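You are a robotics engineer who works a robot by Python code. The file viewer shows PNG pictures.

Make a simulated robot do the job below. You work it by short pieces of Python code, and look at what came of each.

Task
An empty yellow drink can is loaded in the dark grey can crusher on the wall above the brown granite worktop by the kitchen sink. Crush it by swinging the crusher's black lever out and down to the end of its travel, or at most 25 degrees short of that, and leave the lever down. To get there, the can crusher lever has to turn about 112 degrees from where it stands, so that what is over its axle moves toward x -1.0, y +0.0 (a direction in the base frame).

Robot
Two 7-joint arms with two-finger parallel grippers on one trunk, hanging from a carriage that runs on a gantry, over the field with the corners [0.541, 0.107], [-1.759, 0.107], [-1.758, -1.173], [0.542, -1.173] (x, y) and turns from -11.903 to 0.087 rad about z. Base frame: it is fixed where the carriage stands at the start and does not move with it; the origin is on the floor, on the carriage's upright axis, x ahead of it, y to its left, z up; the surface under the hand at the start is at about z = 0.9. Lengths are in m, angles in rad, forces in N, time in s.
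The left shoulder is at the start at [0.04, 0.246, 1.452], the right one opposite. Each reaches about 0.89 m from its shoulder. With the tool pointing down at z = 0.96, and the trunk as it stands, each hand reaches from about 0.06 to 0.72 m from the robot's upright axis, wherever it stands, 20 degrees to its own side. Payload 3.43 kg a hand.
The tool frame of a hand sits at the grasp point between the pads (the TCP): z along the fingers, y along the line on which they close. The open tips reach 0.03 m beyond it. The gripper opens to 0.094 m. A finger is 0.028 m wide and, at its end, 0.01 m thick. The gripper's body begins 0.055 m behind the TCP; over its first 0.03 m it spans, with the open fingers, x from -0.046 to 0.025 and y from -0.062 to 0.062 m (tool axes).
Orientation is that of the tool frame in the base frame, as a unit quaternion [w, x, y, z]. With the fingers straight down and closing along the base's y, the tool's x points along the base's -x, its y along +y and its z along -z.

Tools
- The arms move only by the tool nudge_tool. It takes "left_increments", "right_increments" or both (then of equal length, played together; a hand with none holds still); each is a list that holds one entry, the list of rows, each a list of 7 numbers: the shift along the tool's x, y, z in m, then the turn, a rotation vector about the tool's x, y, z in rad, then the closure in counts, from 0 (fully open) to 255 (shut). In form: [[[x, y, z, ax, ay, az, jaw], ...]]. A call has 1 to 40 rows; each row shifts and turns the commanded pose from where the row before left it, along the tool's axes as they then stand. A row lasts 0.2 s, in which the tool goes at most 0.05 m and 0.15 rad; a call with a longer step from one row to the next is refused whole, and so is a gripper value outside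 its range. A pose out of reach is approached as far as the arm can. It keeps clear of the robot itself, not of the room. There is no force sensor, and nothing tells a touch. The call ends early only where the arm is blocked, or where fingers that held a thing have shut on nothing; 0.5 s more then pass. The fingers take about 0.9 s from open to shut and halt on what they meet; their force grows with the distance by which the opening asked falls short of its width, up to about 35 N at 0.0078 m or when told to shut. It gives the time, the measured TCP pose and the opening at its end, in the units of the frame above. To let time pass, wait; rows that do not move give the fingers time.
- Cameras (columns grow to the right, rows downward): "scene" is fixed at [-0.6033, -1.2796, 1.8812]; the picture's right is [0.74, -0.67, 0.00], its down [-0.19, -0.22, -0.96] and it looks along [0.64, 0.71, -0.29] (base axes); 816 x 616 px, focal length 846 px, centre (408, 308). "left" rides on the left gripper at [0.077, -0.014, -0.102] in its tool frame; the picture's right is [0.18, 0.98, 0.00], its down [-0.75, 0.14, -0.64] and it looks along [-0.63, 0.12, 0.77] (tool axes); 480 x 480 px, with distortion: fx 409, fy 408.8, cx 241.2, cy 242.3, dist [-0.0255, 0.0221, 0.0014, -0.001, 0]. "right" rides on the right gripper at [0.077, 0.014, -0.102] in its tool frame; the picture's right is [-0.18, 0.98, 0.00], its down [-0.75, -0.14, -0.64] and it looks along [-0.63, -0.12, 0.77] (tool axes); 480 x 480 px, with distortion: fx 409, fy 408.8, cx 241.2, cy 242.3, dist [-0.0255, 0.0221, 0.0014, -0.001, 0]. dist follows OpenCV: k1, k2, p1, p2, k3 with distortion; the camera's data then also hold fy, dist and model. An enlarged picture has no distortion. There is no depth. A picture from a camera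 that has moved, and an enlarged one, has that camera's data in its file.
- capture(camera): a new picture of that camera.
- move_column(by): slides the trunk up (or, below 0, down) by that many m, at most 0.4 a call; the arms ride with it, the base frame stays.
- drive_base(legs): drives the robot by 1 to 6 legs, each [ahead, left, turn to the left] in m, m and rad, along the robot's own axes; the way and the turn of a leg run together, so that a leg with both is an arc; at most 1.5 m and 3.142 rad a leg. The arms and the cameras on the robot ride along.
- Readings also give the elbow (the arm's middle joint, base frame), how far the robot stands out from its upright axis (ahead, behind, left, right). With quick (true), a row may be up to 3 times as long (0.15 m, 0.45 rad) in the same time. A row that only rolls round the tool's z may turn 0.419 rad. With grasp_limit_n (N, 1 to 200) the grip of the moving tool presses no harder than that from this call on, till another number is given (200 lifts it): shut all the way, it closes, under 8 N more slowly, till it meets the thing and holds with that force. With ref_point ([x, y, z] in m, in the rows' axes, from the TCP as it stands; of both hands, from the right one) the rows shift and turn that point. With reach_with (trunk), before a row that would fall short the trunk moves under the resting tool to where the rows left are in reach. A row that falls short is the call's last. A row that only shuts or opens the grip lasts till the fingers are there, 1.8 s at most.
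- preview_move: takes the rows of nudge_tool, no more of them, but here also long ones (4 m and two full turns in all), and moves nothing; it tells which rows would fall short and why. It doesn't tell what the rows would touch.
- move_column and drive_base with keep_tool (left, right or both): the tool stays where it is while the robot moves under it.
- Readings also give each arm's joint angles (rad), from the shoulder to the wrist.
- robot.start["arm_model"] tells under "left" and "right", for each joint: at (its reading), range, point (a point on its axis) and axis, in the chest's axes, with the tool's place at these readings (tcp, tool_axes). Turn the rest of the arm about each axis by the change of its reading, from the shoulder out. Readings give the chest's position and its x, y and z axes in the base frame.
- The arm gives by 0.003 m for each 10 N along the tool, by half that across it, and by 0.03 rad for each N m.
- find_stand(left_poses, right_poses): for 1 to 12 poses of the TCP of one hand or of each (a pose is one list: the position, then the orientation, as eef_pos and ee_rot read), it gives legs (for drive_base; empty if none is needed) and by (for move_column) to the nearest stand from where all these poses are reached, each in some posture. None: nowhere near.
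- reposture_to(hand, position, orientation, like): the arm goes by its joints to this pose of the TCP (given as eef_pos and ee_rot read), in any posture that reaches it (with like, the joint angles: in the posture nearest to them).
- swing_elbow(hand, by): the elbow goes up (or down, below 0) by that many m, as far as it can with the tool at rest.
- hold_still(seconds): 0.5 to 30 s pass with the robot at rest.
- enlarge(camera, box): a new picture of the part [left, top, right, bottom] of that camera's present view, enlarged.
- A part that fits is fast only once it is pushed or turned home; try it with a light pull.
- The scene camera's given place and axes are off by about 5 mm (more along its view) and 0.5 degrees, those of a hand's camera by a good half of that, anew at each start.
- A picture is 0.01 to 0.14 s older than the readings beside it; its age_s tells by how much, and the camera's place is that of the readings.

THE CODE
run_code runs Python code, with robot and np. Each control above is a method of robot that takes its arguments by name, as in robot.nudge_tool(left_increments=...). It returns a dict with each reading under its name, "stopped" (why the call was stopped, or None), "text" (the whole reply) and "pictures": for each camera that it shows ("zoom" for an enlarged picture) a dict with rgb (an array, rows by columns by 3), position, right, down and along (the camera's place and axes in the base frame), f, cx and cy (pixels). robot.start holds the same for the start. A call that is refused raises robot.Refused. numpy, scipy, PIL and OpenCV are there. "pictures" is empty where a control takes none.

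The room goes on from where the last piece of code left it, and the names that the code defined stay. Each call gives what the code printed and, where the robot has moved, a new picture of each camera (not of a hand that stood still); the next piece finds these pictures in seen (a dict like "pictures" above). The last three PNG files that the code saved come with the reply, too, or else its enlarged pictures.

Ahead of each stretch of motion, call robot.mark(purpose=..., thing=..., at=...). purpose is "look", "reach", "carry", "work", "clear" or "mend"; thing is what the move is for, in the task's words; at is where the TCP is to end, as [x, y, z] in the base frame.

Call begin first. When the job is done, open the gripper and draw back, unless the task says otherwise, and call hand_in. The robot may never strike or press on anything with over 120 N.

Request:
begin()

```text
The code runs in /workdir/runs/start0.
t: 0.0
left_eef_pos: [0.3757, 0.1123, 1.0018]
left_ee_rot: [0.0, 0.0, 1.0, -0.001]
left_opening: 0.094
left_joint angles: [-0.021, 0.112, -0.501, 1.941, 0.291, -1.881, 0.227]
left_elbow: [0.059, 0.2685, 1.112]
right_eef_pos: [0.5363, -0.339, 0.9992]
right_ee_rot: [0.0, 0.0, 1.0, 0.0]
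right_opening: 0.094
right_joint angles: [0.346, 0.072, 0.145, 1.429, 0.087, -1.782, -0.246]
right_elbow: [0.183, -0.2752, 1.1462]
trunk travel left (down, up): [-0.605, 0.176]
robot x, y, heading: [-0.0012, 0.0007, 0.001]
stands out: [0.584, 0.094, 0.338, 0.401]
chest position: [-0.0006, -0.0001, 1.4517]
chest axes: [[1.0, 0.0, 0.0], [0.0, 1.0, 0.0], [0.0, 0.0, 1.0]]
at 0 s; pictures: scene, right, left
```

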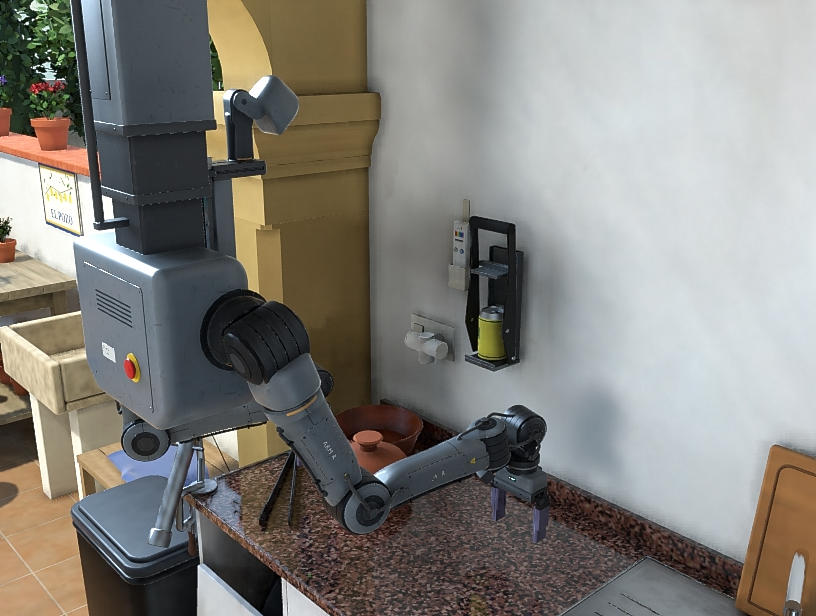

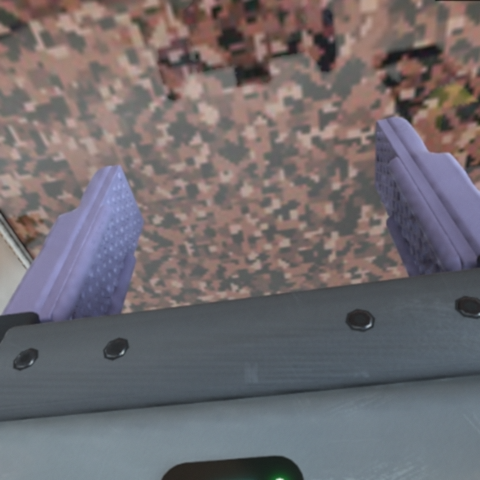

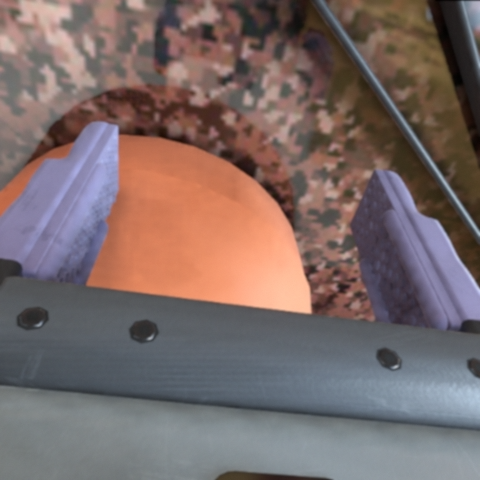

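```python
import json
print({k:v for k,v in robot.start.items() if k!='pictures' and k!='text'})
for c,p in robot.start['pictures'].items():
    print(c,{k:v for k,v in p.items() if k!='rgb'})
r=robot.enlarge(camera='scene',box=[420,190,570,390])
print({k:v for k,v in r['pictures']['zoom'].items() if k!='rgb'}, r['pictures']['zoom']['rgb'].shape)
z1=r['pictures']['zoom']
```

```text
{'stopped': None, 't': 0.0, 'left_eef_pos': [0.3757, 0.1123, 1.0018], 'left_ee_rot': [0.0, 0.0, 1.0, -0.001], 'left_opening': 0.094, 'left_joint angles': [-0.021, 0.112, -0.501, 1.941, 0.291, -1.881, 0.227], 'left_elbow': [0.059, 0.2685, 1.112], 'right_eef_pos': [0.5363, -0.339, 0.9992], 'right_ee_rot': [0.0, 0.0, 1.0, 0.0], 'right_opening': 0.094, 'right_joint angles': [0.346, 0.072, 0.145, 1.429, 0.087, -1.782, -0.246], 'right_elbow': [0.183, -0.2752, 1.1462], 'trunk travel left (down, up)': [-0.605, 0.176], 'robot x, y, heading': [-0.0012, 0.0007, 0.001], 'stands out': [0.584, 0.094, 0.338, 0.401], 'chest position': [-0.0006, -0.0001, 1.4517], 'chest axes': [[1.0, 0.0, 0.0], [0.0, 1.0, 0.0], [0.0, 0.0, 1.0]], 'arm_model': {'left': {'at': [-0.02129, 0.1117, -0.50039, 1.94098, 0.29147, -1.88077, 0.22654], 'range': [[-1.15192, 2.96706], [-0.40143, 2.56563], [-2.56563, 2.56563], [0.03491, 2.51327], [-1.46608, 1.46608], [-2.00713, 2.00713], [-3.00197, 3.00197]], 'point': [[0.04, 0.1732, 0.0], [0.04, 0.2462, 0.0], [0.0379, 0.2575, -0.101], [0.0603, 0.2691, -0.3388], [0.3029, 0.1297, -0.2859], [0.3754, 0.113, -0.2621], [0.3754, 0.113, -0.3171]], 'axis': [[0.0, -1.0, 0.0], [0.9998, 0.0, -0.0212], [0.0211, -0.1115, 0.9935], [-0.4818, -0.8719, -0.0877], [-0.2972, 0.0685, 0.9523], [-0.2245, -0.9745, 0.0], [0.0, 0.0, 1.0]], 'slides': [False, False, False, False, False, False, False], 'tcp': [0.3754,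 0.113, -0.4521], 'tool_axes': [[-1.0, 0.0, 0.0], [0.0, 1.0, 0.0], [0.0, 0.0, -1.0]]}, 'right': {'at': [0.34523, 0.07191, 0.14539, 1.43012, 0.08727, -1.7825, -0.24662], 'range': [[-1.15192, 2.96706], [-0.40143, 2.56563], [-2.56563, 2.56563], [0.03491, 2.51327], [-1.46608, 1.46608], [-2.00713, 2.00713], [-3.00197, 3.00197]], 'point': [[0.04, -0.1732, 0.0], [0.04, -0.2462, 0.0], [0.0743, -0.2535, -0.0954], [0.1833, -0.2751, -0.3072], [0.4631, -0.32, -0.2785], [0.5372, -0.3387, -0.262], [0.5372, -0.3387, -0.317]], 'axis': [[0.0, -1.0, 0.0], [-0.941, 0.0, -0.3383], [0.3375, -0.0719, -0.9386], [-0.1604, -0.9869, 0.0179], [0.204, -0.0509, -0.9776], [-0.244, -0.9698, -0.0004], [0.0002, 0.0004, -1.0]], 'slides': [False, False, False, False, False, False, False], 'tcp': [0.5372, -0.3386, -0.452], 'tool_axes': [[-1.0, -0.0001, -0.0002], [-0.0001, 1.0, 0.0004], [0.0002, 0.0004, -1.0]]}}}
scene {'position': array([-0.6033, -1.2796,  1.8812]), 'right': array([ 0.7427, -0.6696,  0.    ]), 'down': array([-0.1944, -0.2156, -0.9569]), 'along': array([ 0.6407,  0.7108, -0.2903]), 'f': 846.2, 'cx': 408.0, 'cy': 308.0, 'age_s': 0.02}
right {'position': array([ 0.4613, -0.3241,  1.1008]), 'right': array([1.845e-01, 9.828e-01, 8.000e-04]), 'down': array([ 0.7533, -0.1419,  0.6422]), 'along': array([ 0.6313, -0.118 , -0.7665]), 'f': 409.0, 'cx': 241.2, 'cy': 242.3, 'fy': 408.8, 'dist': array([-0.0255,  0.0221,  0.0014, -0.001 ,  0.    ]), 'model': 'radial', 'age_s': 0.051}
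left {'position': array([0.2992, 0.098 , 1.1022]), 'right': array([-0.1846,  0.9828,  0.0019]), 'down': array([0.7536, 0.1403, 0.6422]), 'along': array([ 0.6309,  0.12  , -0.7665]), 'f': 409.0, 'cx': 241.2, 'cy': 242.3, 'fy': 408.8, 'dist': array([-0.0255,  0.0221,  0.0014, -0.001 ,  0.    ]), 'model': 'radial', 'age_s': 0.041}
{'position': array([-0.6033, -1.2796,  1.8812]), 'right': array([ 0.7427, -0.6696,  0.    ]), 'down': array([-0.1944, -0.2156, -0.9569]), 'along': array([ 0.6407,  0.7108, -0.2903]), 'f': 2606.4, 'cx': 140.0, 'cy': 363.4, 'age_s': 0.02} (616, 816, 3)
at 0 s; pictures: 002_zoom.png
```

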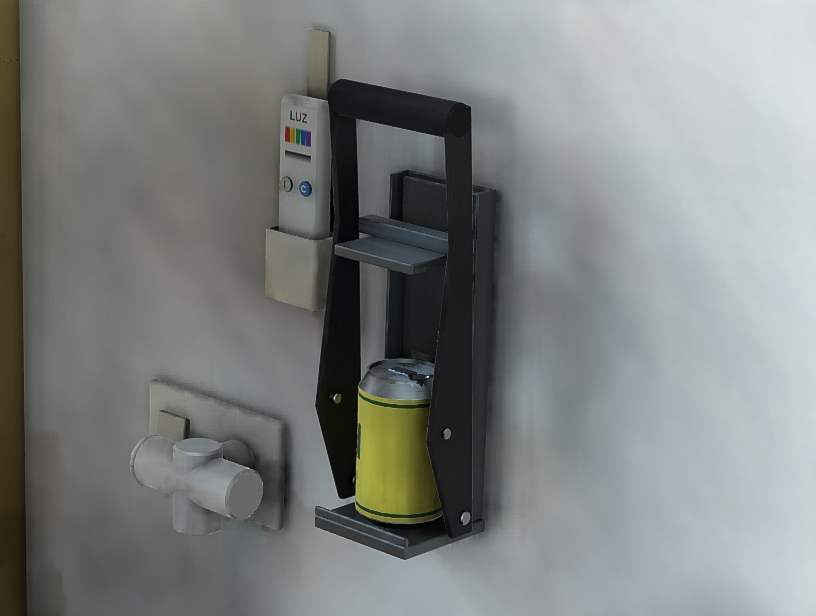

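```python
from PIL import Image
S=robot.start['pictures']['scene']
def ray(p,u,v):
    import cv2
    if 'dist' in p and p.get('dist') is not None:
        K=np.array([[p['f'],0,p['cx']],[0,p.get('fy',p['f']),p['cy']],[0,0,1]])
        x,y=cv2.undistortPoints(np.array([[[u,v]]],float),K,np.array(p['dist']))[0,0]
    else:
        x=(u-p['cx'])/p['f']; y=(v-p['cy'])/p['f']
    d=np.array(p['along'])+x*np.array(p['right'])+y*np.array(p['down'])
    return np.array(p['position']),d/np.linalg.norm(d)
def hit(p,u,v,ax,val):
    o,d=ray(p,u,v); return o+d*(val-o[ax])/d[ax]
def proj(p,X):
    d=np.array(X)-p['position']
    x=d@p['right']/(d@p['along']); y=d@p['down']/(d@p['along'])
    if 'dist' in p and p.get('dist') is not None:
        k1,k2,p1,p2,k3=p['dist']; r2=x*x+y*y; s=1+k1*r2+k2*r2*r2+k3*r2**3
        x,y=x*s+2*p1*x*y+p2*(r2+2*x*x), y*s+p1*(r2+2*y*y)+2*p2*x*y
    return np.array([p['cx']+p['f']*x,p['cy']+p.get('fy',p['f'])*y])
def save(p,name,g=1.0):
    a=(np.clip((p['rgb']/255.)**g,0,1)*255).astype(np.uint8)
    Image.fromarray(a).save(name)
zt=robot.enlarge(camera='scene',box=[440,200,560,300])['pictures']['zoom']; save(zt,'zt.png',0.6)
zb=robot.enlarge(camera='scene',box=[440,285,560,385])['pictures']['zoom']; save(zb,'zb.png',0.6)
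zw=robot.enlarge(camera='scene',box=[380,380,700,616])['pictures']['zoom']; save(zw,'zw.png',0.7)
for z in (zt,zb,zw): print(z['f'],z['cx'],z['cy'])
```

```text
5212.7 -158.7 665.3
5212.7 -158.7 141.7
2157.9 71.4 -169.4
at 0 s; pictures: zt.png, zb.png, zw.png
```

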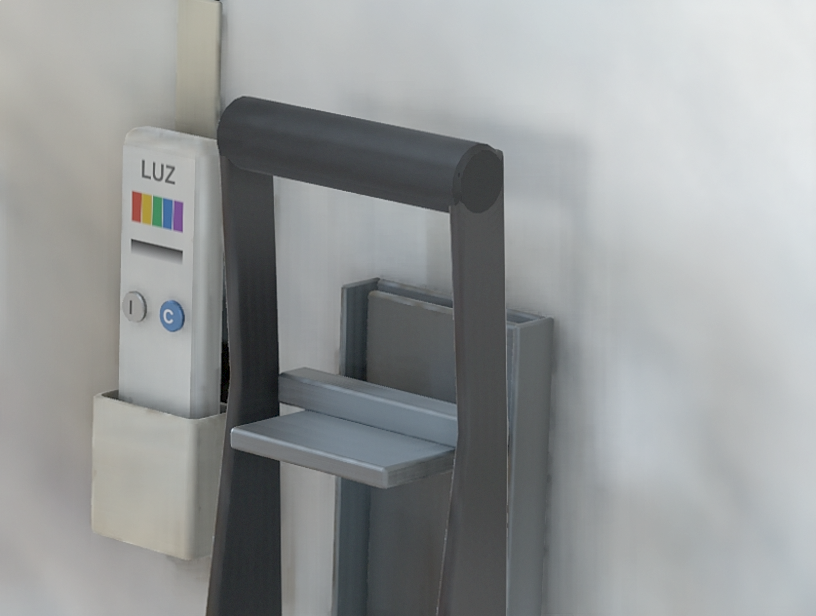

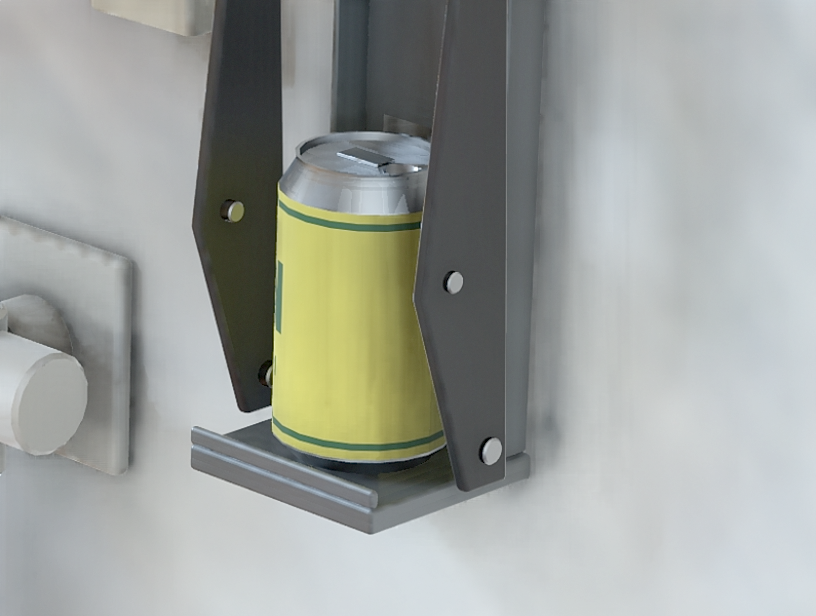

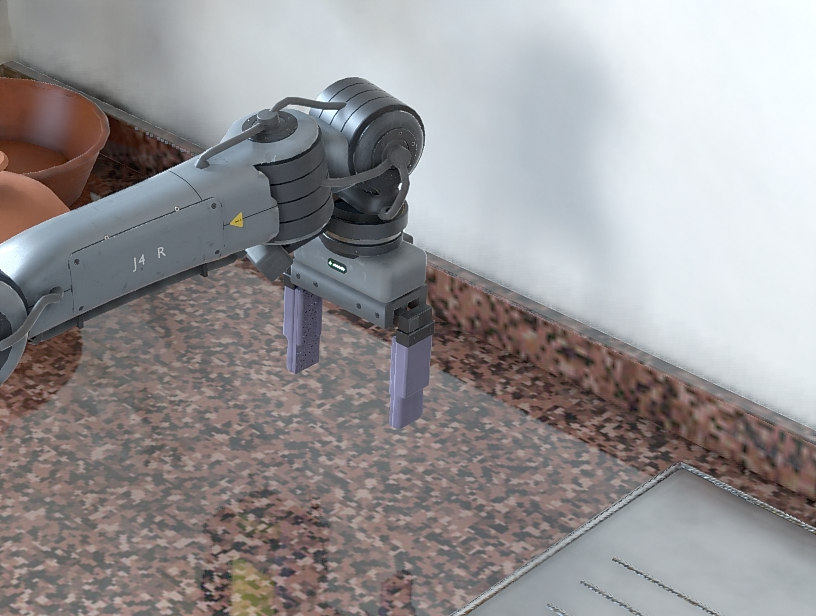

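```python
for uv in [(440,318),(560,376),(700,443),(810,497)]:
    print('splash foot',hit(zw,*uv,2,0.9))
print('sink corner',hit(zw,680,464,2,0.902))
for uv in [(190,500),(330,612)]: print('front edge',hit(S,*uv,2,0.9))
print('tcp R',proj(zw,[0.5363,-0.339-0.047,0.9992-0.03]),proj(zw,[0.5363,-0.339+0.047,0.9992-0.03]))
for xw in (0.74,0.76,0.78,0.80,0.82):
    c=hit(zb,529,457,0,xw)   # base plate near rear top corner
    f=hit(zb,372,511,1,c[1])
    l=hit(zb,192,448,0,f[0])
    print(xw,'base rear',c.round(3),'front',f.round(3),'far front',l.round(3))
    y=c[1]-0.004
    print('  axle',hit(zb,491,451,1,y).round(3),'pin',hit(zb,455,282,1,y).round(3),'handle',hit(zt,481,179,1,y).round(3))
    d=np.linalg.norm(c-S['position'])
    print('  can diam',d)
```

```text
splash foot [ 0.79876214 -0.21839617  0.9       ]
splash foot [ 0.7975173  -0.34902753  0.9       ]
splash foot [ 0.7970502  -0.48578963  0.9       ]
splash foot [ 0.79507342 -0.58444591  0.9       ]
sink corner [ 0.75636736 -0.49328092  0.902     ]
front edge [0.18034742 0.33386147 0.9       ]
front edge [ 0.17414865 -0.20400885  0.9       ]
tcp R [399.74008965 437.56005215] [306.76864585 387.88832976]
0.74 base rear [ 0.74  -0.153  1.238] front [ 0.658 -0.153  1.238] far front [ 0.658 -0.067  1.238]
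  axle [ 0.715 -0.157  1.247] pin [ 0.692 -0.157  1.315] handle [ 0.694 -0.157  1.533]
  can diam 1.8672630329477886
0.76 base rear [ 0.76  -0.137  1.228] front [ 0.677 -0.137  1.229] far front [ 0.677 -0.049  1.228]
  axle [ 0.734 -0.141  1.238] pin [ 0.712 -0.141  1.306] handle [ 0.713 -0.141  1.528]
  can diam 1.895064164980064
0.78 base rear [ 0.78  -0.12   1.219] front [ 0.695 -0.12   1.219] far front [ 0.695 -0.031  1.219]
  axle [ 0.754 -0.124  1.228] pin [ 0.731 -0.124  1.298] handle [ 0.733 -0.124  1.523]
  can diam 1.9228652970123397
0.8 base rear [ 0.8   -0.103  1.209] front [ 0.714 -0.103  1.21 ] far front [ 0.714 -0.013  1.209]
  axle [ 0.774 -0.107  1.219] pin [ 0.75  -0.107  1.289] handle [ 0.752 -0.107  1.518]
  can diam 1.9506664290446152
0.82 base rear [ 0.82  -0.086  1.199] front [ 0.733 -0.086  1.2  ] far front [0.733 0.005 1.199]
  axle [ 0.793 -0.09   1.21 ] pin [ 0.77  -0.09   1.281] handle [ 0.772 -0.09   1.513]
  can diam 1.9784675610768905
at 0 s; pictures: none, as the robot has not moved
```

```python
zp=robot.enlarge(camera='scene',box=[300,390,480,530])['pictures']['zoom']; save(zp,'zp.png',0.7)
zq=robot.enlarge(camera='scene',box=[120,340,420,570])['pictures']['zoom']; save(zq,'zq.png',0.7)
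```

```text
at 0 s; pictures: zp.png, zq.png
```

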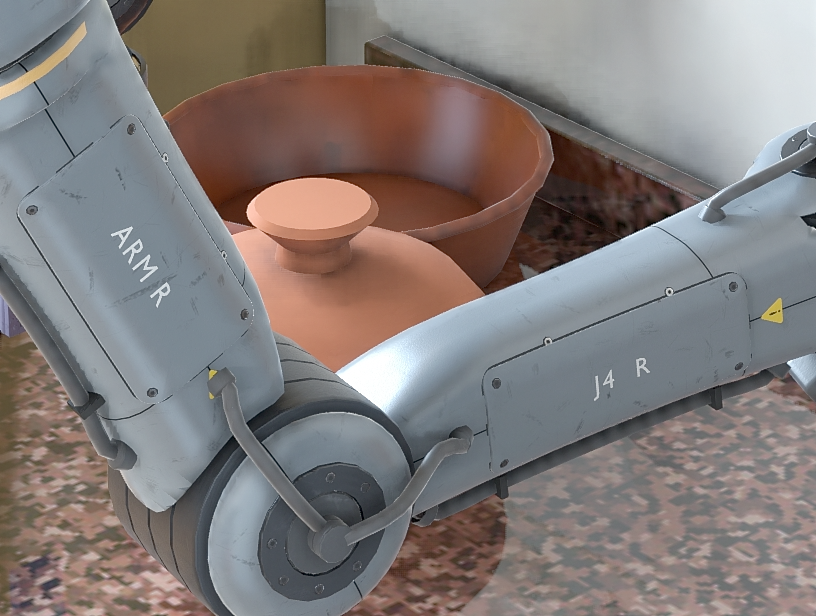

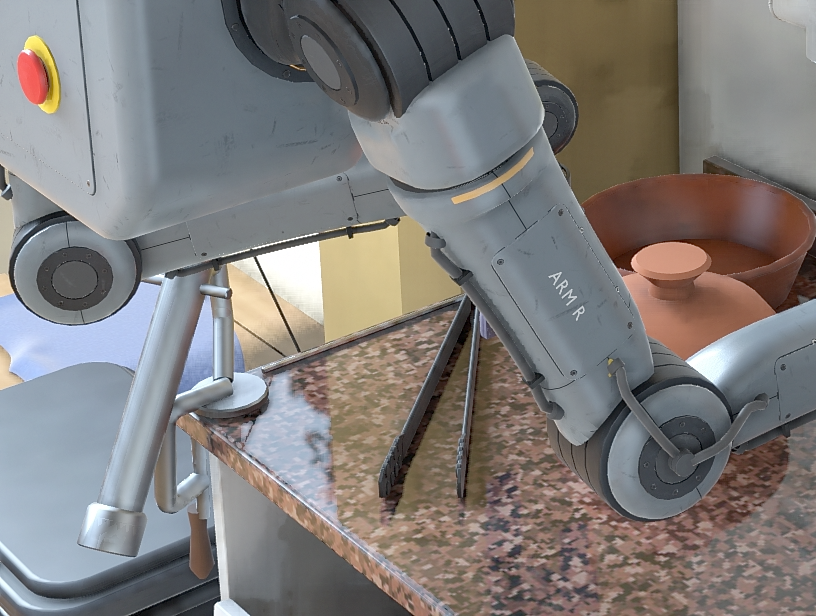

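```python
L=robot.start['pictures']['left']
pts=[(5,187),(40,158),(72,142),(130,135),(180,140),(230,162),(270,195),(295,235),(308,280),(311,310)]
for zz in (0.905,0.915,0.93):
    P=np.array([hit(L,*p,2,zz) for p in pts])[:,:2]
    A=np.c_[2*P,np.ones(len(P))]; s=np.linalg.lstsq(A,(P**2).sum(1),rcond=None)[0]
    print(zz,s[:2],np.sqrt(s[2]+s[0]**2+s[1]**2))
for zz in (0.96,0.98,1.0,1.02,1.04): print(zz,hit(zp,312,202,2,zz).round(3), 'bowl',hit(zp,355,150,2,zz).round(3),hit(zp,552,160,2,zz).round(3))
print('shadow edge',hit(zp,505,540,2,0.9))
```

```text
0.905 [0.51189195 0.07549335] 0.11037993454431289
0.915 [0.50110635 0.07663466] 0.10478257478040212
0.93 [0.48492796 0.07834663] 0.09638653513453681
0.96 [0.617 0.224 0.96 ] bowl [0.681 0.261 0.96 ] [0.757 0.173 0.96 ]
0.98 [0.591 0.191 0.98 ] bowl [0.653 0.227 0.98 ] [0.728 0.142 0.98 ]
1.0 [0.564 0.158 1.   ] bowl [0.625 0.194 1.   ] [0.698 0.11  1.   ]
1.02 [0.538 0.126 1.02 ] bowl [0.597 0.161 1.02 ] [0.669 0.079 1.02 ]
1.04 [0.511 0.093 1.04 ] bowl [0.569 0.127 1.04 ] [0.639 0.047 1.04 ]
shadow edge [ 0.51971493 -0.04710881  0.9       ]
at 0 s; pictures: none, as the robot has not moved
```

```python
from scipy.spatial.transform import Rotation as Rot, Slerp
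def q2R(q): return Rot.from_quat([q[1],q[2],q[3],q[0]])
def Rp(p):
    p=np.radians(p); z=np.array([np.cos(p),0,-np.sin(p)]); x=np.array([0,-1.,0])
    return Rot.from_matrix(np.c_[x,np.cross(z,x),z])
def rows_of(p0,R0,poses):
    rows=[]
    for p,R,j in poses:
        rows.append([*map(float,R0.inv().apply(p-p0)),*map(float,(R0.inv()*R).as_rotvec()),int(round(j))]); p0,R0=p,R
    return rows
def jaw(w): return 255*(1-w/0.094)
def ease(n,a=0.25):
    t=(np.arange(n)+0.5)/n; v=np.minimum(1,np.minimum(t,1-t)/a); s=np.cumsum(v); return s/s[-1]
p0=np.array(robot.start['right_eef_pos']); R0=q2R(robot.start['right_ee_rot'])
H=np.array([0.769,-0.044,1.514]); AX=np.array([0.790,-0.044,1.211])
Rg=Rp(25); pre=H-0.11*Rg.apply([0,0,1])
sl=Slerp([0,1],Rot.concatenate([R0,Rg]))
reach=[(p0+(pre-p0)*s,sl(s),jaw(0.094+(0.048-0.094)*s)) for s in ease(19)]
rows=rows_of(p0,R0,reach)
print(pre,np.linalg.norm(np.array(rows)[:,:3],axis=1).max(),np.linalg.norm(np.array(rows)[:,3:6],axis=1).max())
print(robot.preview_move(right_increments=[rows])['text'])
def bar(th): return AX+Rot.from_rotvec([0,-np.radians(th),0]).apply(H-AX)
for pe in (15,25,35):
    allp=reach+[(H-0.055*Rg.apply([0,0,1]),Rg,125),(H,Rg,125)]+[(bar(t),Rp(25+(pe-25)*t/112),190) for t in np.linspace(7,112,16)]
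    print(pe,robot.preview_move(right_increments=[rows_of(p0,R0,allp)])['text'])
print(bar(112))
```

```text
[ 0.66930614 -0.044       1.56048801] 0.04542393615890531 0.1306621960230517
right hand would fall short: row 3, 4, 5, 6, 7, 8, 9, 10, 11 (row 3: the arm would meet the robot's body; short by 0.024 m and 0.07 rad; another posture of the arm reaches the last pose; with reach_with the robot looks for a place from which the rows are in reach)
15 right hand would fall short: row 3, 4, 5, 6, 7, 8, 9, 10, 11, 12, 13, 14, 15, 16, 17, 18, 19, 20, 21, 22, 23, 24, 25, 26, 27, 28, 29, 30, 31 (row 3: the arm would meet the robot's body; short by 0.024 m and 0.07 rad; another posture of the arm reaches the last pose; with reach_with the robot looks for a place from which the rows are in reach)
25 right hand would fall short: row 3, 4, 5, 6, 7, 8, 9, 10, 11, 12, 13, 14, 15, 16, 17, 18, 19, 20, 21, 22, 23, 24, 25, 26, 27, 28, 29, 30, 31, 32 (row 3: the arm would meet the robot's body; short by 0.024 m and 0.07 rad; another posture of the arm reaches the last pose; with reach_with the robot looks for a place from which the rows are in reach)
35 right hand would fall short: row 3, 4, 5, 6, 7, 8, 9, 10, 11, 12, 13, 14, 15, 16, 17, 18, 19, 20, 21, 22, 23, 24, 25, 26, 27, 28, 29, 30, 31, 32, 33 (row 3: the arm would meet the robot's body; short by 0.024 m and 0.07 rad; another posture of the arm reaches the last pose; with reach_with the robot looks for a place from which the rows are in reach)
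[ 0.51693003 -0.044       1.07802334]
at 0 s; pictures: scene
```

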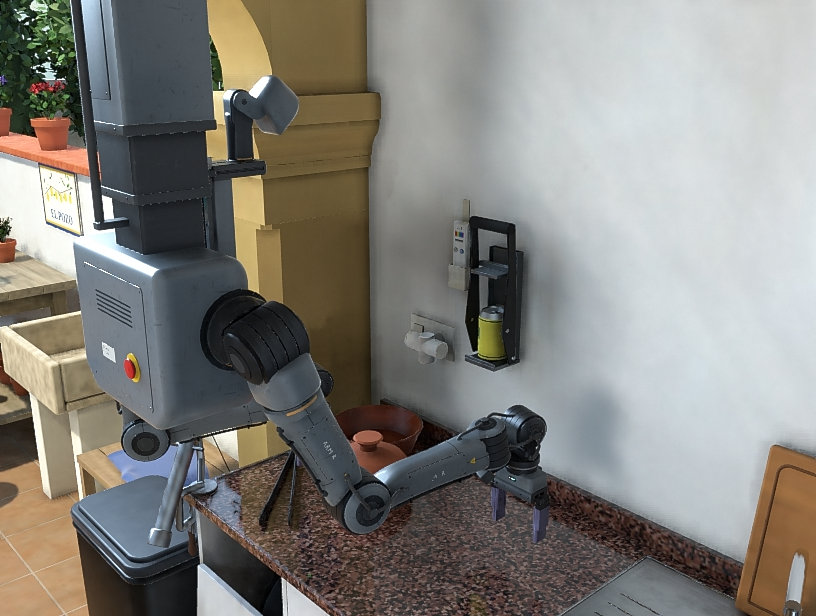

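```python
def smooth(x): x=np.clip(x,0,1); return x*x*(3-2*x)
def Rpr(p,roll): return Rp(p)*Rot.from_rotvec([0,0,roll])
print((Rp(90).inv()*R0).as_rotvec())
r0=(Rp(90).inv()*R0).as_rotvec()[2]
def mk(n,pe,rs,rf=0.0,pg=25):
    out=[]
    for s in ease(n):
        p=90+(pg-90)*min(1,s/pe); ro=r0+(rf-r0)*np.clip((s-rs)/(1-rs),0,1)
        out.append((p0+(pre-p0)*s,Rpr(p,ro),jaw(0.094+(0.048-0.094)*s)))
    return out
for pe,rs in [(0.6,0.0),(0.6,0.2),(0.6,0.35),(1.0,0.35)]:
    reach=mk(24,pe,rs); rows=rows_of(p0,R0,reach)
    print(pe,rs,np.linalg.norm(np.array(rows)[:,3:6],axis=1).max().round(3),robot.preview_move(right_increments=[rows])['text'])
def pose7(p,R): q=R.as_quat(); return [*map(float,p),float(q[3]),*map(float,q[:3])]
print(robot.find_stand(right_poses=[pose7(pre,Rg)]+[pose7(bar(t),Rg) for t in np.linspace(0,112,8)])['text'])
```

```text
[-4.80917673e-17  4.80917673e-17  1.57079633e+00]
0.6 0.0 0.137 every row is in reach
0.6 0.2 0.151 every row is in reach
0.6 0.35 0.17 every row is in reach
1.0 0.35 0.148 right hand would fall short: row 5, 6, 7, 8, 10, 11, 12, 13, 14, 15, 16, 17, 18, 19, 20, 21, 22, 23 (row 5: the arm would meet the robot's body; short by 0.021 m and 0.035 rad; another posture of the arm reaches the last pose; with reach_with the robot looks for a place from which the rows are in reach)
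legs: [[0.075, 0.0, 0.0]]
by: 0.1
at 0 s; pictures: scene
```

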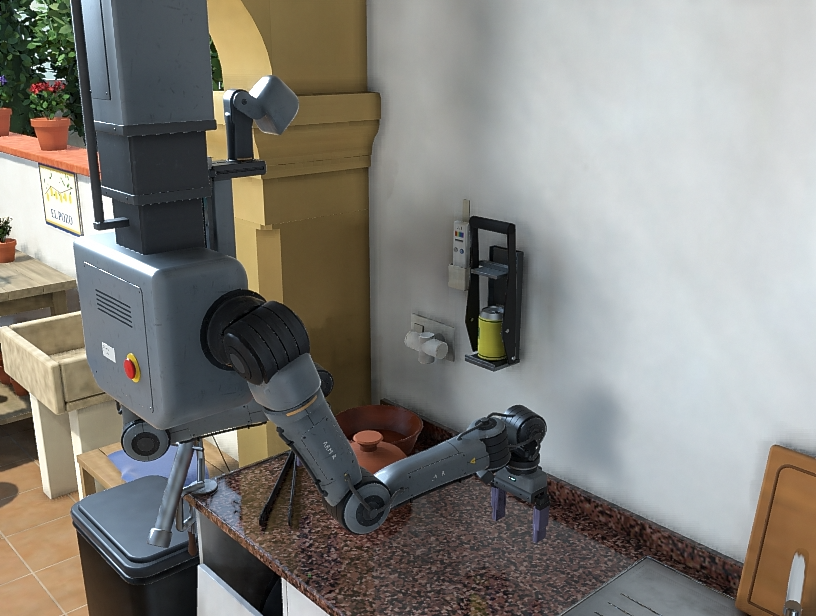

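```python
for pg,pe in [(25,15),(25,25),(25,35),(15,15),(15,30)]:
    Rg=Rp(pg); pre=H-0.11*Rg.apply([0,0,1])
    reach=mk(22,0.6,0,pg=pg)
    allp=reach+[(H-0.055*Rg.apply([0,0,1]),Rg,125),(H,Rg,125)]+[(bar(t),Rp(pg+(pe-pg)*t/112),190) for t in np.linspace(7,112,16)]
    print(pg,pe,robot.preview_move(right_increments=[rows_of(p0,R0,allp)])['text'])
M=robot.start['arm_model']['right']
def fk(q,M=M):
    Rm=np.eye(3); t=np.zeros(3); P=[];A=[]
    for i in range(7):
        a=np.array(M['axis'][i]); c=np.array(M['point'][i])
        P.append(Rm@c+t); A.append(Rm@a)
        Ri=Rot.from_rotvec(a*(q[i]-M['at'][i])).as_matrix()
        t=Rm@(c-Ri@c)+t; Rm=Rm@Ri
    return Rm@M['tcp']+t,Rm@np.array(M['tool_axes']).T,np.array(P),np.array(A)
from scipy.optimize import least_squares
ch=np.array(robot.start['chest position'])
def ik(p,R,q0,ch=ch):
    f=lambda q:np.r_[(fk(q)[0]+ch-p)*10,(Rot.from_matrix(fk(q)[1])*R.inv()).as_rotvec()*3,0.02*(q-q0)]
    rg=np.array(M['range']); s=least_squares(f,q0,bounds=(rg[:,0],rg[:,1])); return s.x,np.abs(s.fun[:6]).max()
q=np.array(M['at'])
for i,(p,R,j) in enumerate(allp):
    q,e=ik(p,R,q)
    if i%2: print(i,p.round(3),q.round(2),round(e,4),(fk(q)[2][3]+ch).round(2))
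```

```text
25 15 every row is in reach
25 25 every row is in reach
25 35 every row is in reach
15 15 every row is in reach
15 30 every row is in reach
1 [ 0.539 -0.333  1.011] [ 0.33  0.06  0.15  1.49  0.08 -1.77 -0.27] 0.0 [ 0.18 -0.27  1.14]
3 [ 0.547 -0.313  1.047] [ 0.29  0.02  0.14  1.64  0.04 -1.74 -0.32] 0.0 [ 0.17 -0.26  1.14]
5 [ 0.561 -0.281  1.107] [ 0.25 -0.02  0.11  1.83 -0.02 -1.65 -0.4 ] 0.0 [ 0.15 -0.24  1.13]
7 [ 0.577 -0.245  1.172] [ 0.23 -0.    0.01  1.98 -0.07 -1.51 -0.44] 0.0 [ 0.15 -0.25  1.13]
9 [ 0.592 -0.209  1.238] [ 0.26  0.17 -0.19  2.07 -0.04 -1.35 -0.4 ] 0.0001 [ 0.16 -0.3   1.14]
11 [ 0.607 -0.174  1.304] [ 0.47  0.49 -0.59  2.09  0.28 -1.21 -0.41] 0.0003 [ 0.2  -0.39  1.19]
13 [ 0.622 -0.138  1.369] [ 0.73  0.51 -0.79  2.05  0.37 -1.29 -0.53] 0.0 [ 0.26 -0.39  1.24]
15 [ 0.638 -0.102  1.435] [ 0.89  0.37 -0.75  1.96  0.23 -1.41 -0.66] 0.0 [ 0.31 -0.35  1.27]
17 [ 0.652 -0.07   1.495] [ 1.03  0.23 -0.71  1.84  0.11 -1.48 -0.8 ] 0.0 [ 0.34 -0.3   1.3 ]
19 [ 0.66  -0.05   1.531] [ 1.12  0.15 -0.69  1.75  0.05 -1.51 -0.88] 0.0 [ 0.35 -0.28  1.33]
21 [ 0.663 -0.044  1.542] [ 1.15  0.13 -0.68  1.72  0.03 -1.52 -0.91] 0.0 [ 0.36 -0.27  1.34]
23 [ 0.769 -0.044  1.514] [ 1.22  0.06 -0.67  1.31  0.02 -1.2  -0.91] 0.0001 [ 0.37 -0.25  1.36]
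25 [ 0.696 -0.044  1.5  ] [ 1.11  0.13 -0.7   1.63  0.03 -1.42 -0.9 ] 0.0 [ 0.35 -0.27  1.32]
27 [ 0.629 -0.044  1.469] [ 1.02  0.22 -0.77  1.88  0.06 -1.57 -0.84] 0.0 [ 0.34 -0.3   1.3 ]
29 [ 0.572 -0.044  1.422] [ 0.97  0.33 -0.9   2.08  0.08 -1.67 -0.72] 0.0 [ 0.32 -0.33  1.28]
31 [ 0.527 -0.044  1.363] [ 0.96  0.45 -1.08  2.2   0.07 -1.71 -0.51] 0.0001 [ 0.31 -0.37  1.28]
33 [ 0.498 -0.044  1.295] [ 1.01  0.55 -1.32  2.25  0.02 -1.69 -0.23] 0.0001 [ 0.3 -0.4  1.3]
35 [ 0.486 -0.044  1.222] [ 1.13  0.58 -1.6   2.2  -0.04 -1.62  0.06] 0.0001 [ 0.31 -0.41  1.32]
37 [ 0.493 -0.044  1.148] [ 1.23  0.53 -1.86  2.07 -0.03 -1.53  0.28] 0.0001 [ 0.33 -0.39  1.34]
39 [ 0.517 -0.044  1.078] [ 1.24  0.45 -2.01  1.87  0.03 -1.39  0.37] 0.0 [ 0.34 -0.37  1.34]
at 0 s; pictures: scene
```

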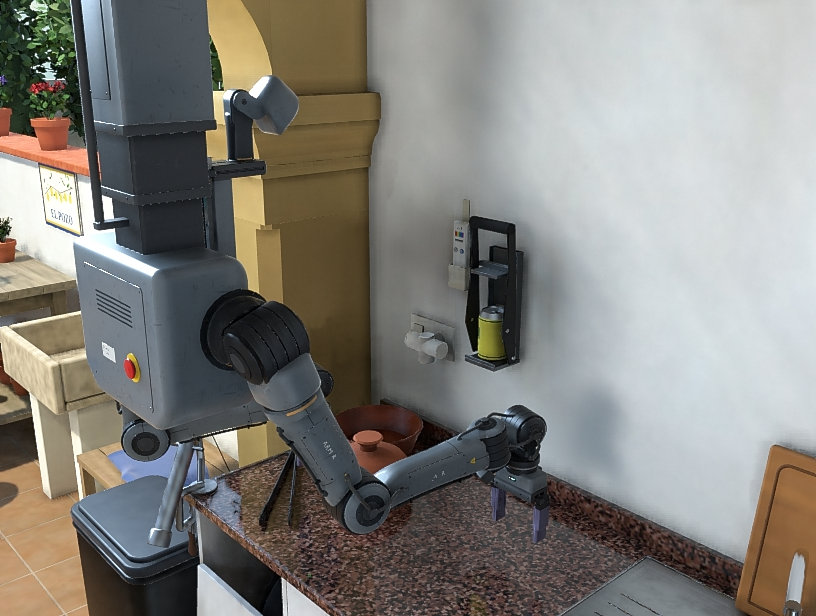

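```python
Rg=Rp(25); pre=H-0.11*Rg.apply([0,0,1])
reach=mk(23,0.6,0,pg=25); rows=rows_of(p0,R0,reach)
print(np.linalg.norm(np.array(rows)[:,3:6],axis=1).max())
pv=robot.preview_move(right_increments=[rows])['text']; print(pv)
assert 'every row' in pv
robot.mark(purpose='reach',thing="can crusher's black lever",at=[float(v) for v in pre])
r=robot.nudge_tool(right_increments=[rows]); print(r['text'])
cp,cR=reach[-1][0],reach[-1][1]
```

```text
0.1423817246915549
every row is in reach
t: 5.0
left_eef_pos: [0.3759, 0.1123, 1.0018]
left_ee_rot: [0.0, 0.0, 1.0, -0.001]
left_opening: 0.094
left_joint angles: [-0.021, 0.112, -0.501, 1.941, 0.291, -1.881, 0.227]
left_elbow: [0.059, 0.2685, 1.112]
right_eef_pos: [0.6694, -0.0439, 1.5614]
right_ee_rot: [0.378, -0.595, 0.598, -0.382]
right_opening: 0.049
right_joint angles: [1.201, -0.063, -0.407, 1.573, -0.393, -1.667, -0.768]
right_elbow: [0.3638, -0.2126, 1.3569]
right joints allow a turn about the tool's z of: [5.236, -2.967]
trunk travel left (down, up): [-0.605, 0.176]
robot x, y, heading: [-0.0012, 0.0007, 0.001]
stands out: [0.712, 0.094, 0.338, 0.307]
chest position: [-0.0005, -0.0001, 1.4517]
chest axes: [[1.0, 0.0, 0.0001], [0.0, 1.0, 0.0], [-0.0001, 0.0, 1.0]]
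at 5 s; pictures: scene, right
```

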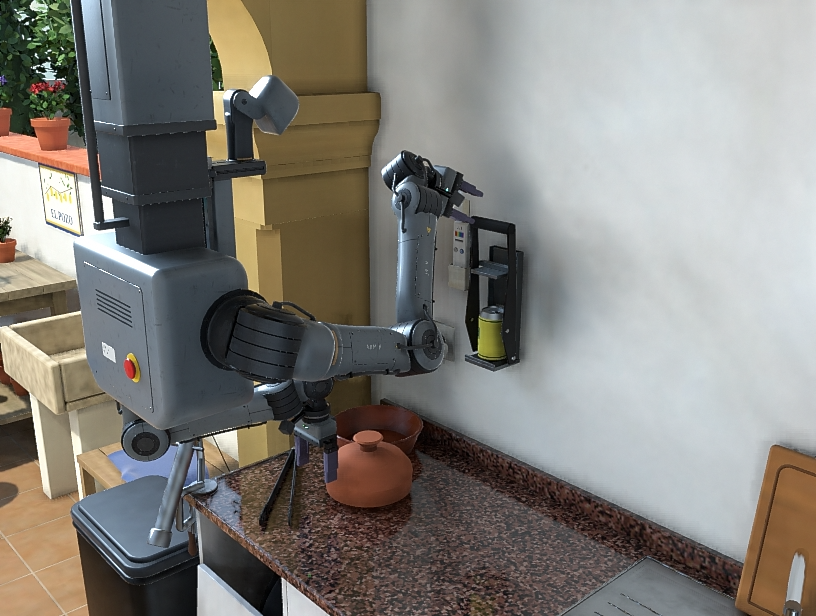

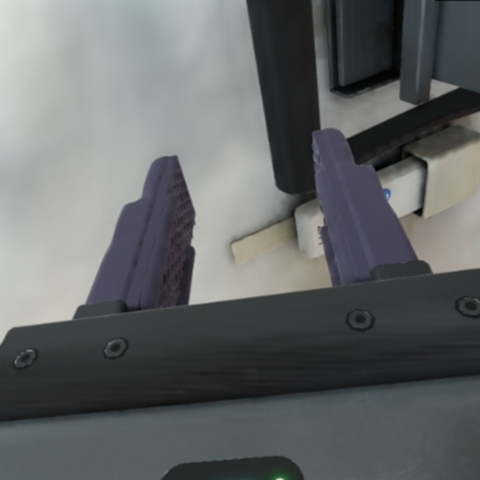

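```python
R1=seen['right']
h1=robot.enlarge(camera='right',box=[200,0,480,280])['pictures']['zoom']
print(h1['rgb'].shape,{k:v for k,v in h1.items() if k!='rgb'})
def save2(p,name,g=0.6,s=2):
    a=(np.clip((p['rgb']/255.)**g,0,1)*255).astype(np.uint8)
    im=Image.fromarray(a); im.resize((im.width*s,im.height*s),Image.BICUBIC).save(name)
save2(h1,'h1.png')
s1=robot.enlarge(camera='scene',box=[420,170,560,276])['pictures']['zoom']; save(s1,'s1.png',0.6)
print(proj(R1,H),proj(R1,H+[0,0.05,0]))
```

```text
(480, 480, 3) {'position': array([ 0.5709, -0.1203,  1.5906]), 'right': array([-0.4152,  0.1845, -0.8908]), 'down': array([-0.5177,  0.7572,  0.3982]), 'along': array([ 0.748 ,  0.6266, -0.2189]), 'f': 693.8, 'cx': 70.2, 'cy': 415.8, 'age_s': 0.053}
[241.26658097  98.27220734] [256.7330704  179.70635116]
at 5 s; pictures: h1.png, s1.png
```

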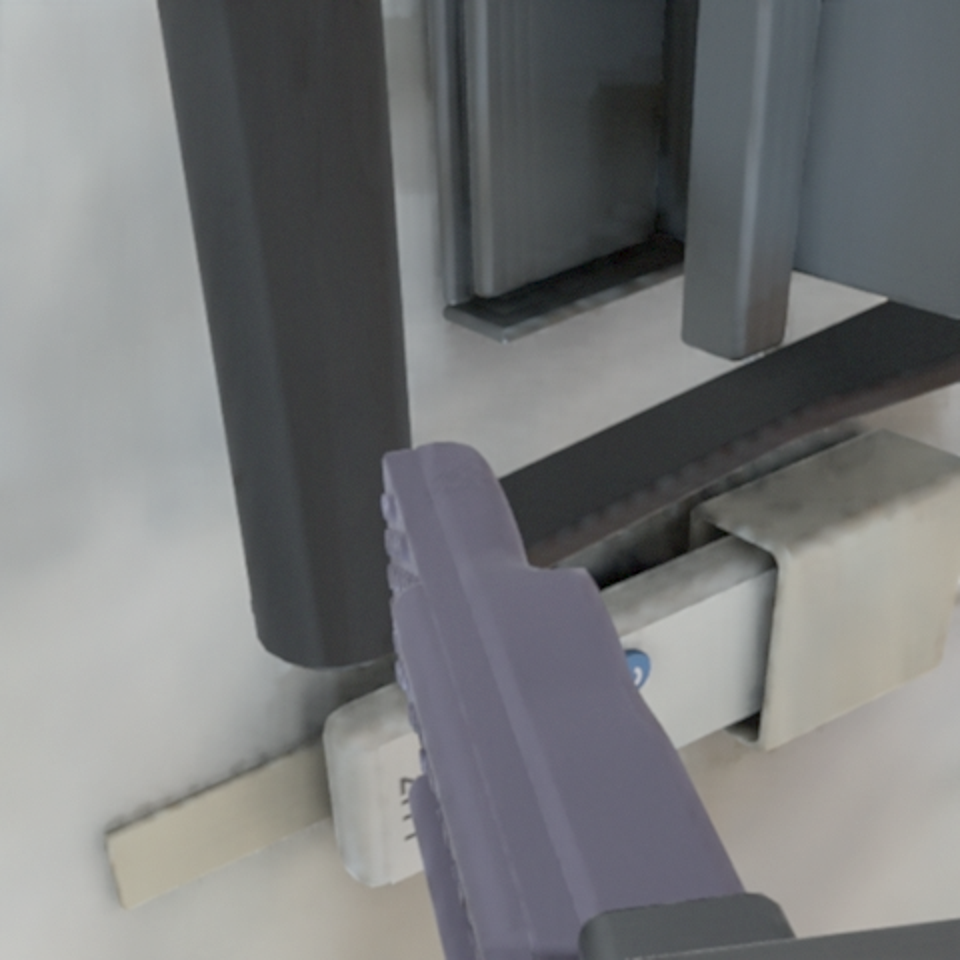

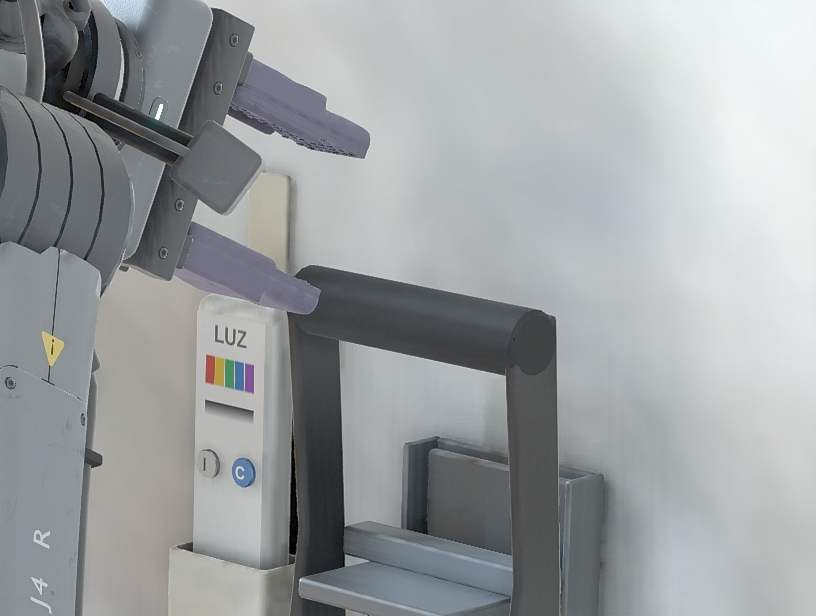

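```python
tp=np.array(r['right_eef_pos']); tR=q2R(r['right_ee_rot'])
sf=robot.enlarge(camera='scene',box=[435,170,515,230])['pictures']['zoom']
import cv2
im=(np.clip((sf['rgb']/255.)**0.6,0,1)*255).astype(np.uint8).copy()
for sy in (-1,1):
    for x in (-0.014,0,0.014):
        u=proj(sf,tp+tR.apply([x,sy*0.0245,0.03])); print(sy,x,u.round(1), proj(R1,tp+tR.apply([x,sy*0.0245,0.03])).round(1))
        cv2.circle(im,tuple(int(round(k)) for k in u),2,(255,0,0),-1)
Image.fromarray(im).save('sf.png')
lp=np.array(r['left_eef_pos']); lR=q2R(r['left_ee_rot'])
sl_=robot.enlarge(camera='scene',box=[270,410,390,500])['pictures']['zoom']
im=(np.clip((sl_['rgb']/255.)**0.6,0,1)*255).astype(np.uint8).copy()
for sy in (-1,1):
    for x in (-0.014,0,0.014):
        u=proj(sl_,lp+lR.apply([x,sy*0.047,0.03])); print('L',sy,x,u.round(1))
        cv2.circle(im,tuple(int(round(k)) for k in u),2,(255,0,0),-1)
Image.fromarray(im).save('sl.png')
save2(R1,'R1.png')
```

```text
-1 -0.014 [372.9 330.8] [185.1 217.1]
-1 0 [421.  339.2] [175.  187.7]
-1 0.014 [469.5 347.6] [163.8 154.8]
1 -0.014 [299.9 551.5] [308.4 198.1]
1 0 [347.6 561.1] [305.3 166.5]
1 0.014 [395.7 570.8] [301.7 130.9]
L -1 -0.014 [433.5 508.4]
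L -1 0 [398.7 522.7]
L -1 0.014 [363.5 537.1]
L 1 -0.014 [262.8 406.5]
L 1 0 [228.3 419.9]
L 1 0.014 [193.6 433.3]
at 5 s; pictures: sf.png, sl.png, R1.png
```

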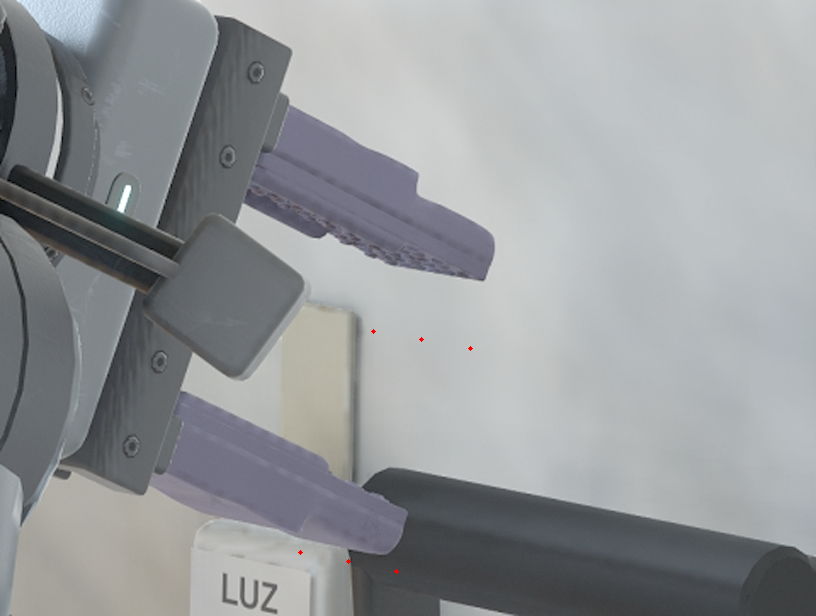

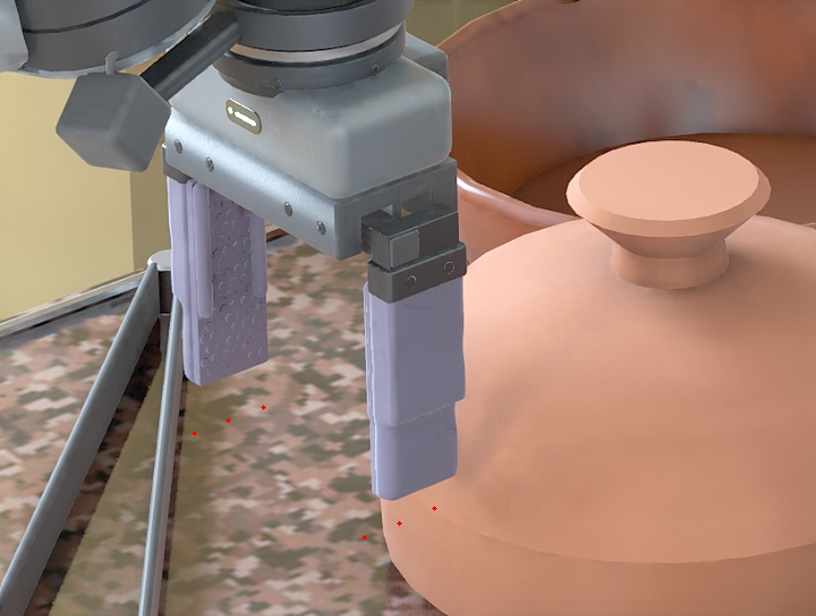

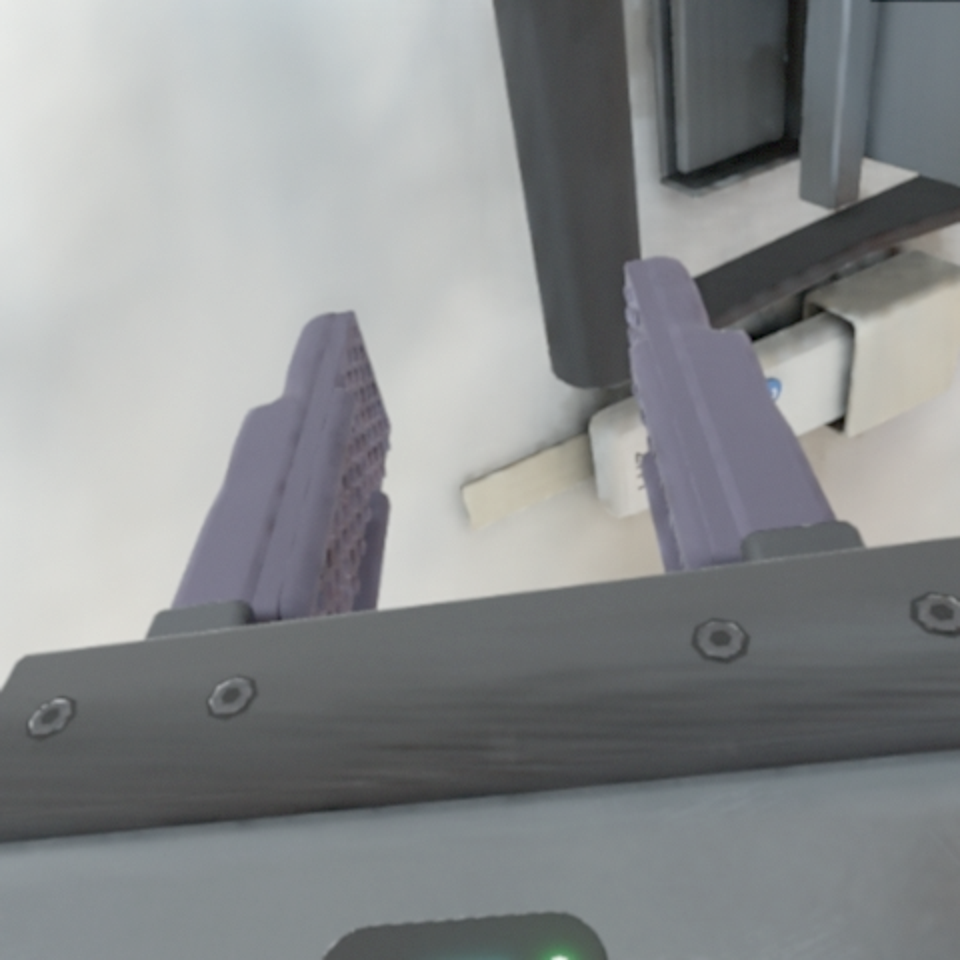

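```python
def adj(p,d,frame=None):
    q=dict(p); t=np.array(d[:3]); w=np.array(d[3:6])
    if frame is not None: t=frame.apply(t); w=frame.apply(w)
    Rr=Rot.from_rotvec(w); q['position']=p['position']+t
    for k in ('right','down','along'): q[k]=Rr.apply(p[k])
    return q
T=lambda x,y,z=0.03: tp+tR.apply([x,y,z])
TL=lambda x,y,z=0.03: lp+lR.apply([x,y,z])
T0=lambda x,y,z=0.03: p0+R0.apply([x,y,z])
known_s=[(sf,T(.014,-.0245),(485,280)),(sf,T(.014,.0245),(408,509)),
         (sl_,TL(-.014,.047),(268,361)),(sl_,TL(.014,.047),(201,387)),(sl_,TL(.014,-.047),(372,492)),
         (zw,T0(-.014,.047),(319,364)),(zw,T0(.014,.047),(297,375)),(zw,T0(.014,-.047),(390,425))]
known_h=[(R1,T(.014,-.0245),(176.5,155.3)),(R1,T(-.014,-.0245),(195,214.5)),(R1,T(.014,.0245),(312.3,131))]
pairs={'backtop_far':((zt,(379,278)),(h1,(445/2,312/2))),
       'rail_front_far':((zt,(342,286)),(h1,(503/2,341/2))),
       'conduit_near':((sf,(355,316)),(h1,(107/2,838/2))),
       'holder_near':((zt,(195,421)),(h1,(785/2,550/2))),
       'holder_far':((zt,(94,396)),(h1,(765/2,750/2))),
       'xbar_front_far':((s1,(345,527)),(h1,(738/2,360/2))),
       'xbar_back_far':((zt,(304,367)),(h1,(683/2,341/2)))}
names=list(pairs)
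def linedist(p,uv,c):
    o,d=ray(p,*uv); n=np.cross(d,[0,1,0]); n/=np.linalg.norm(n); return (c-o)@n
def res(x):
    ds,dh=x[:6],x[6:12]; out=[ds[:3]/0.006,ds[3:]/0.009,dh[:3]/0.003,dh[3:]/0.005]
    for p,X,uv in known_s: out.append((proj(adj(p,ds),X)-uv)/p['f']/0.0006)
    for p,X,uv in known_h: out.append((proj(adj(p,dh,tR),X)-uv)/2)
    for i,n in enumerate(names):
        X=x[16+3*i:19+3*i]; (a,ua),(b,ub)=pairs[n]
        out.append((proj(adj(a,ds),X)-ua)/a['f']/0.0005); out.append((proj(adj(b,dh,tR),X)-ub)/b['f']/0.004)
    c=x[12:15]; rad=x[15]
    Z=adj(zt,ds); Hh=adj(h1,dh,tR)
    out.append((proj(Z,c)-(481,179))/zt['f']/0.0005)
    for p,uv in [(Z,(300,108)),(Z,(450,138)),(Z,(300,181)),(Z,(440,210)),(Hh,(80,0)),(Hh,(125,295)),(Hh,(191,0)),(Hh,(205,220))]:
        out.append([(abs(linedist(p,uv,c))-rad)/0.0007])
    return np.concatenate(out)
x0=np.r_[np.zeros(12),0.755,-0.10,1.50,0.012,np.tile([0.78,0.02,1.45],len(names))]
s=least_squares(res,x0,x_scale=0.01); x=s.x
cov=np.linalg.inv(s.jac.T@s.jac); sd=np.sqrt(np.diag(cov))
print('cost',s.cost,np.abs(s.fun).max()); print(x[:6].round(4),x[6:12].round(4)); print('bar near end',x[12:16].round(4),sd[12:16].round(4))
for i,n in enumerate(names): print(n,x[16+3*i:19+3*i].round(4),sd[16+3*i:19+3*i].round(4))
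ds,dh=x[:6],x[6:12]; c=x[12:15]
Zt,Zb=adj(zt,ds),adj(zb,ds)
print('bar far end',hit(Zt,241,130,0,c[0]))
for dy in (0,-0.002,0.002): print('axle',hit(Zb,491,451,1,c[1]+dy).round(4),'pin',hit(Zb,455,282,1,c[1]+dy).round(4))
xw=x[16]
print('back top near',hit(Zt,553,318,0,xw),'base rear',hit(Zb,529,457,0,xw))
print('splash',hit(adj(zw,ds),560,376,2,0.9),hit(adj(zw,ds),810,497,2,0.9),hit(adj(zw,ds),440,318,2,0.9))
for zz in (1.02,1.03,1.04): print('knob',hit(adj(sl_,ds),668,178,2,zz))
```

```text
cost 5.462105411635512 1.1806693013246774
[-0.0044 -0.0002 -0.003  -0.0048  0.0031 -0.0002] [ 0.0016 -0.0034 -0.0018  0.0019 -0.0008  0.0009]
bar near end [ 0.7355 -0.1192  1.5075  0.0126] [0.0033 0.0031 0.0014 0.0003]
backtop_far [ 0.794  -0.0213  1.4475] [0.0032 0.0023 0.0016]
rail_front_far [ 0.7756 -0.0202  1.4473] [0.003  0.0022 0.0016]
conduit_near [0.8056 0.0725 1.5348] [0.0182 0.0165 0.0046]
holder_near [0.7641 0.0418 1.3864] [0.003  0.0027 0.0019]
holder_far [0.7629 0.0944 1.3863] [0.0035 0.0035 0.0021]
xbar_front_far [ 0.7505 -0.0135  1.4172] [0.0026 0.002  0.0016]
xbar_back_far [ 0.7634 -0.0136  1.4176] [0.0027 0.0021 0.0017]
bar far end [ 0.73551308 -0.00518491  1.50826036]
axle [ 0.7575 -0.1192  1.211 ] pin [ 0.7342 -0.1192  1.2811]
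axle [ 0.7552 -0.1212  1.2122] pin [ 0.7318 -0.1212  1.2822]
axle [ 0.7599 -0.1172  1.2099] pin [ 0.7365 -0.1172  1.2801]
back top near [ 0.79399822 -0.1047164   1.44735334] base rear [ 0.79399822 -0.10665653  1.19598778]
splash [ 0.77370122 -0.36520523  0.9       ] [ 0.77283347 -0.59703494  0.9       ] [ 0.77407248 -0.23679528  0.9       ]
knob [0.51404748 0.09983446 1.02      ]
knob [0.50097658 0.08375875 1.03      ]
knob [0.48790569 0.06768305 1.04      ]
at 5 s; pictures: none, as the robot has not moved
```

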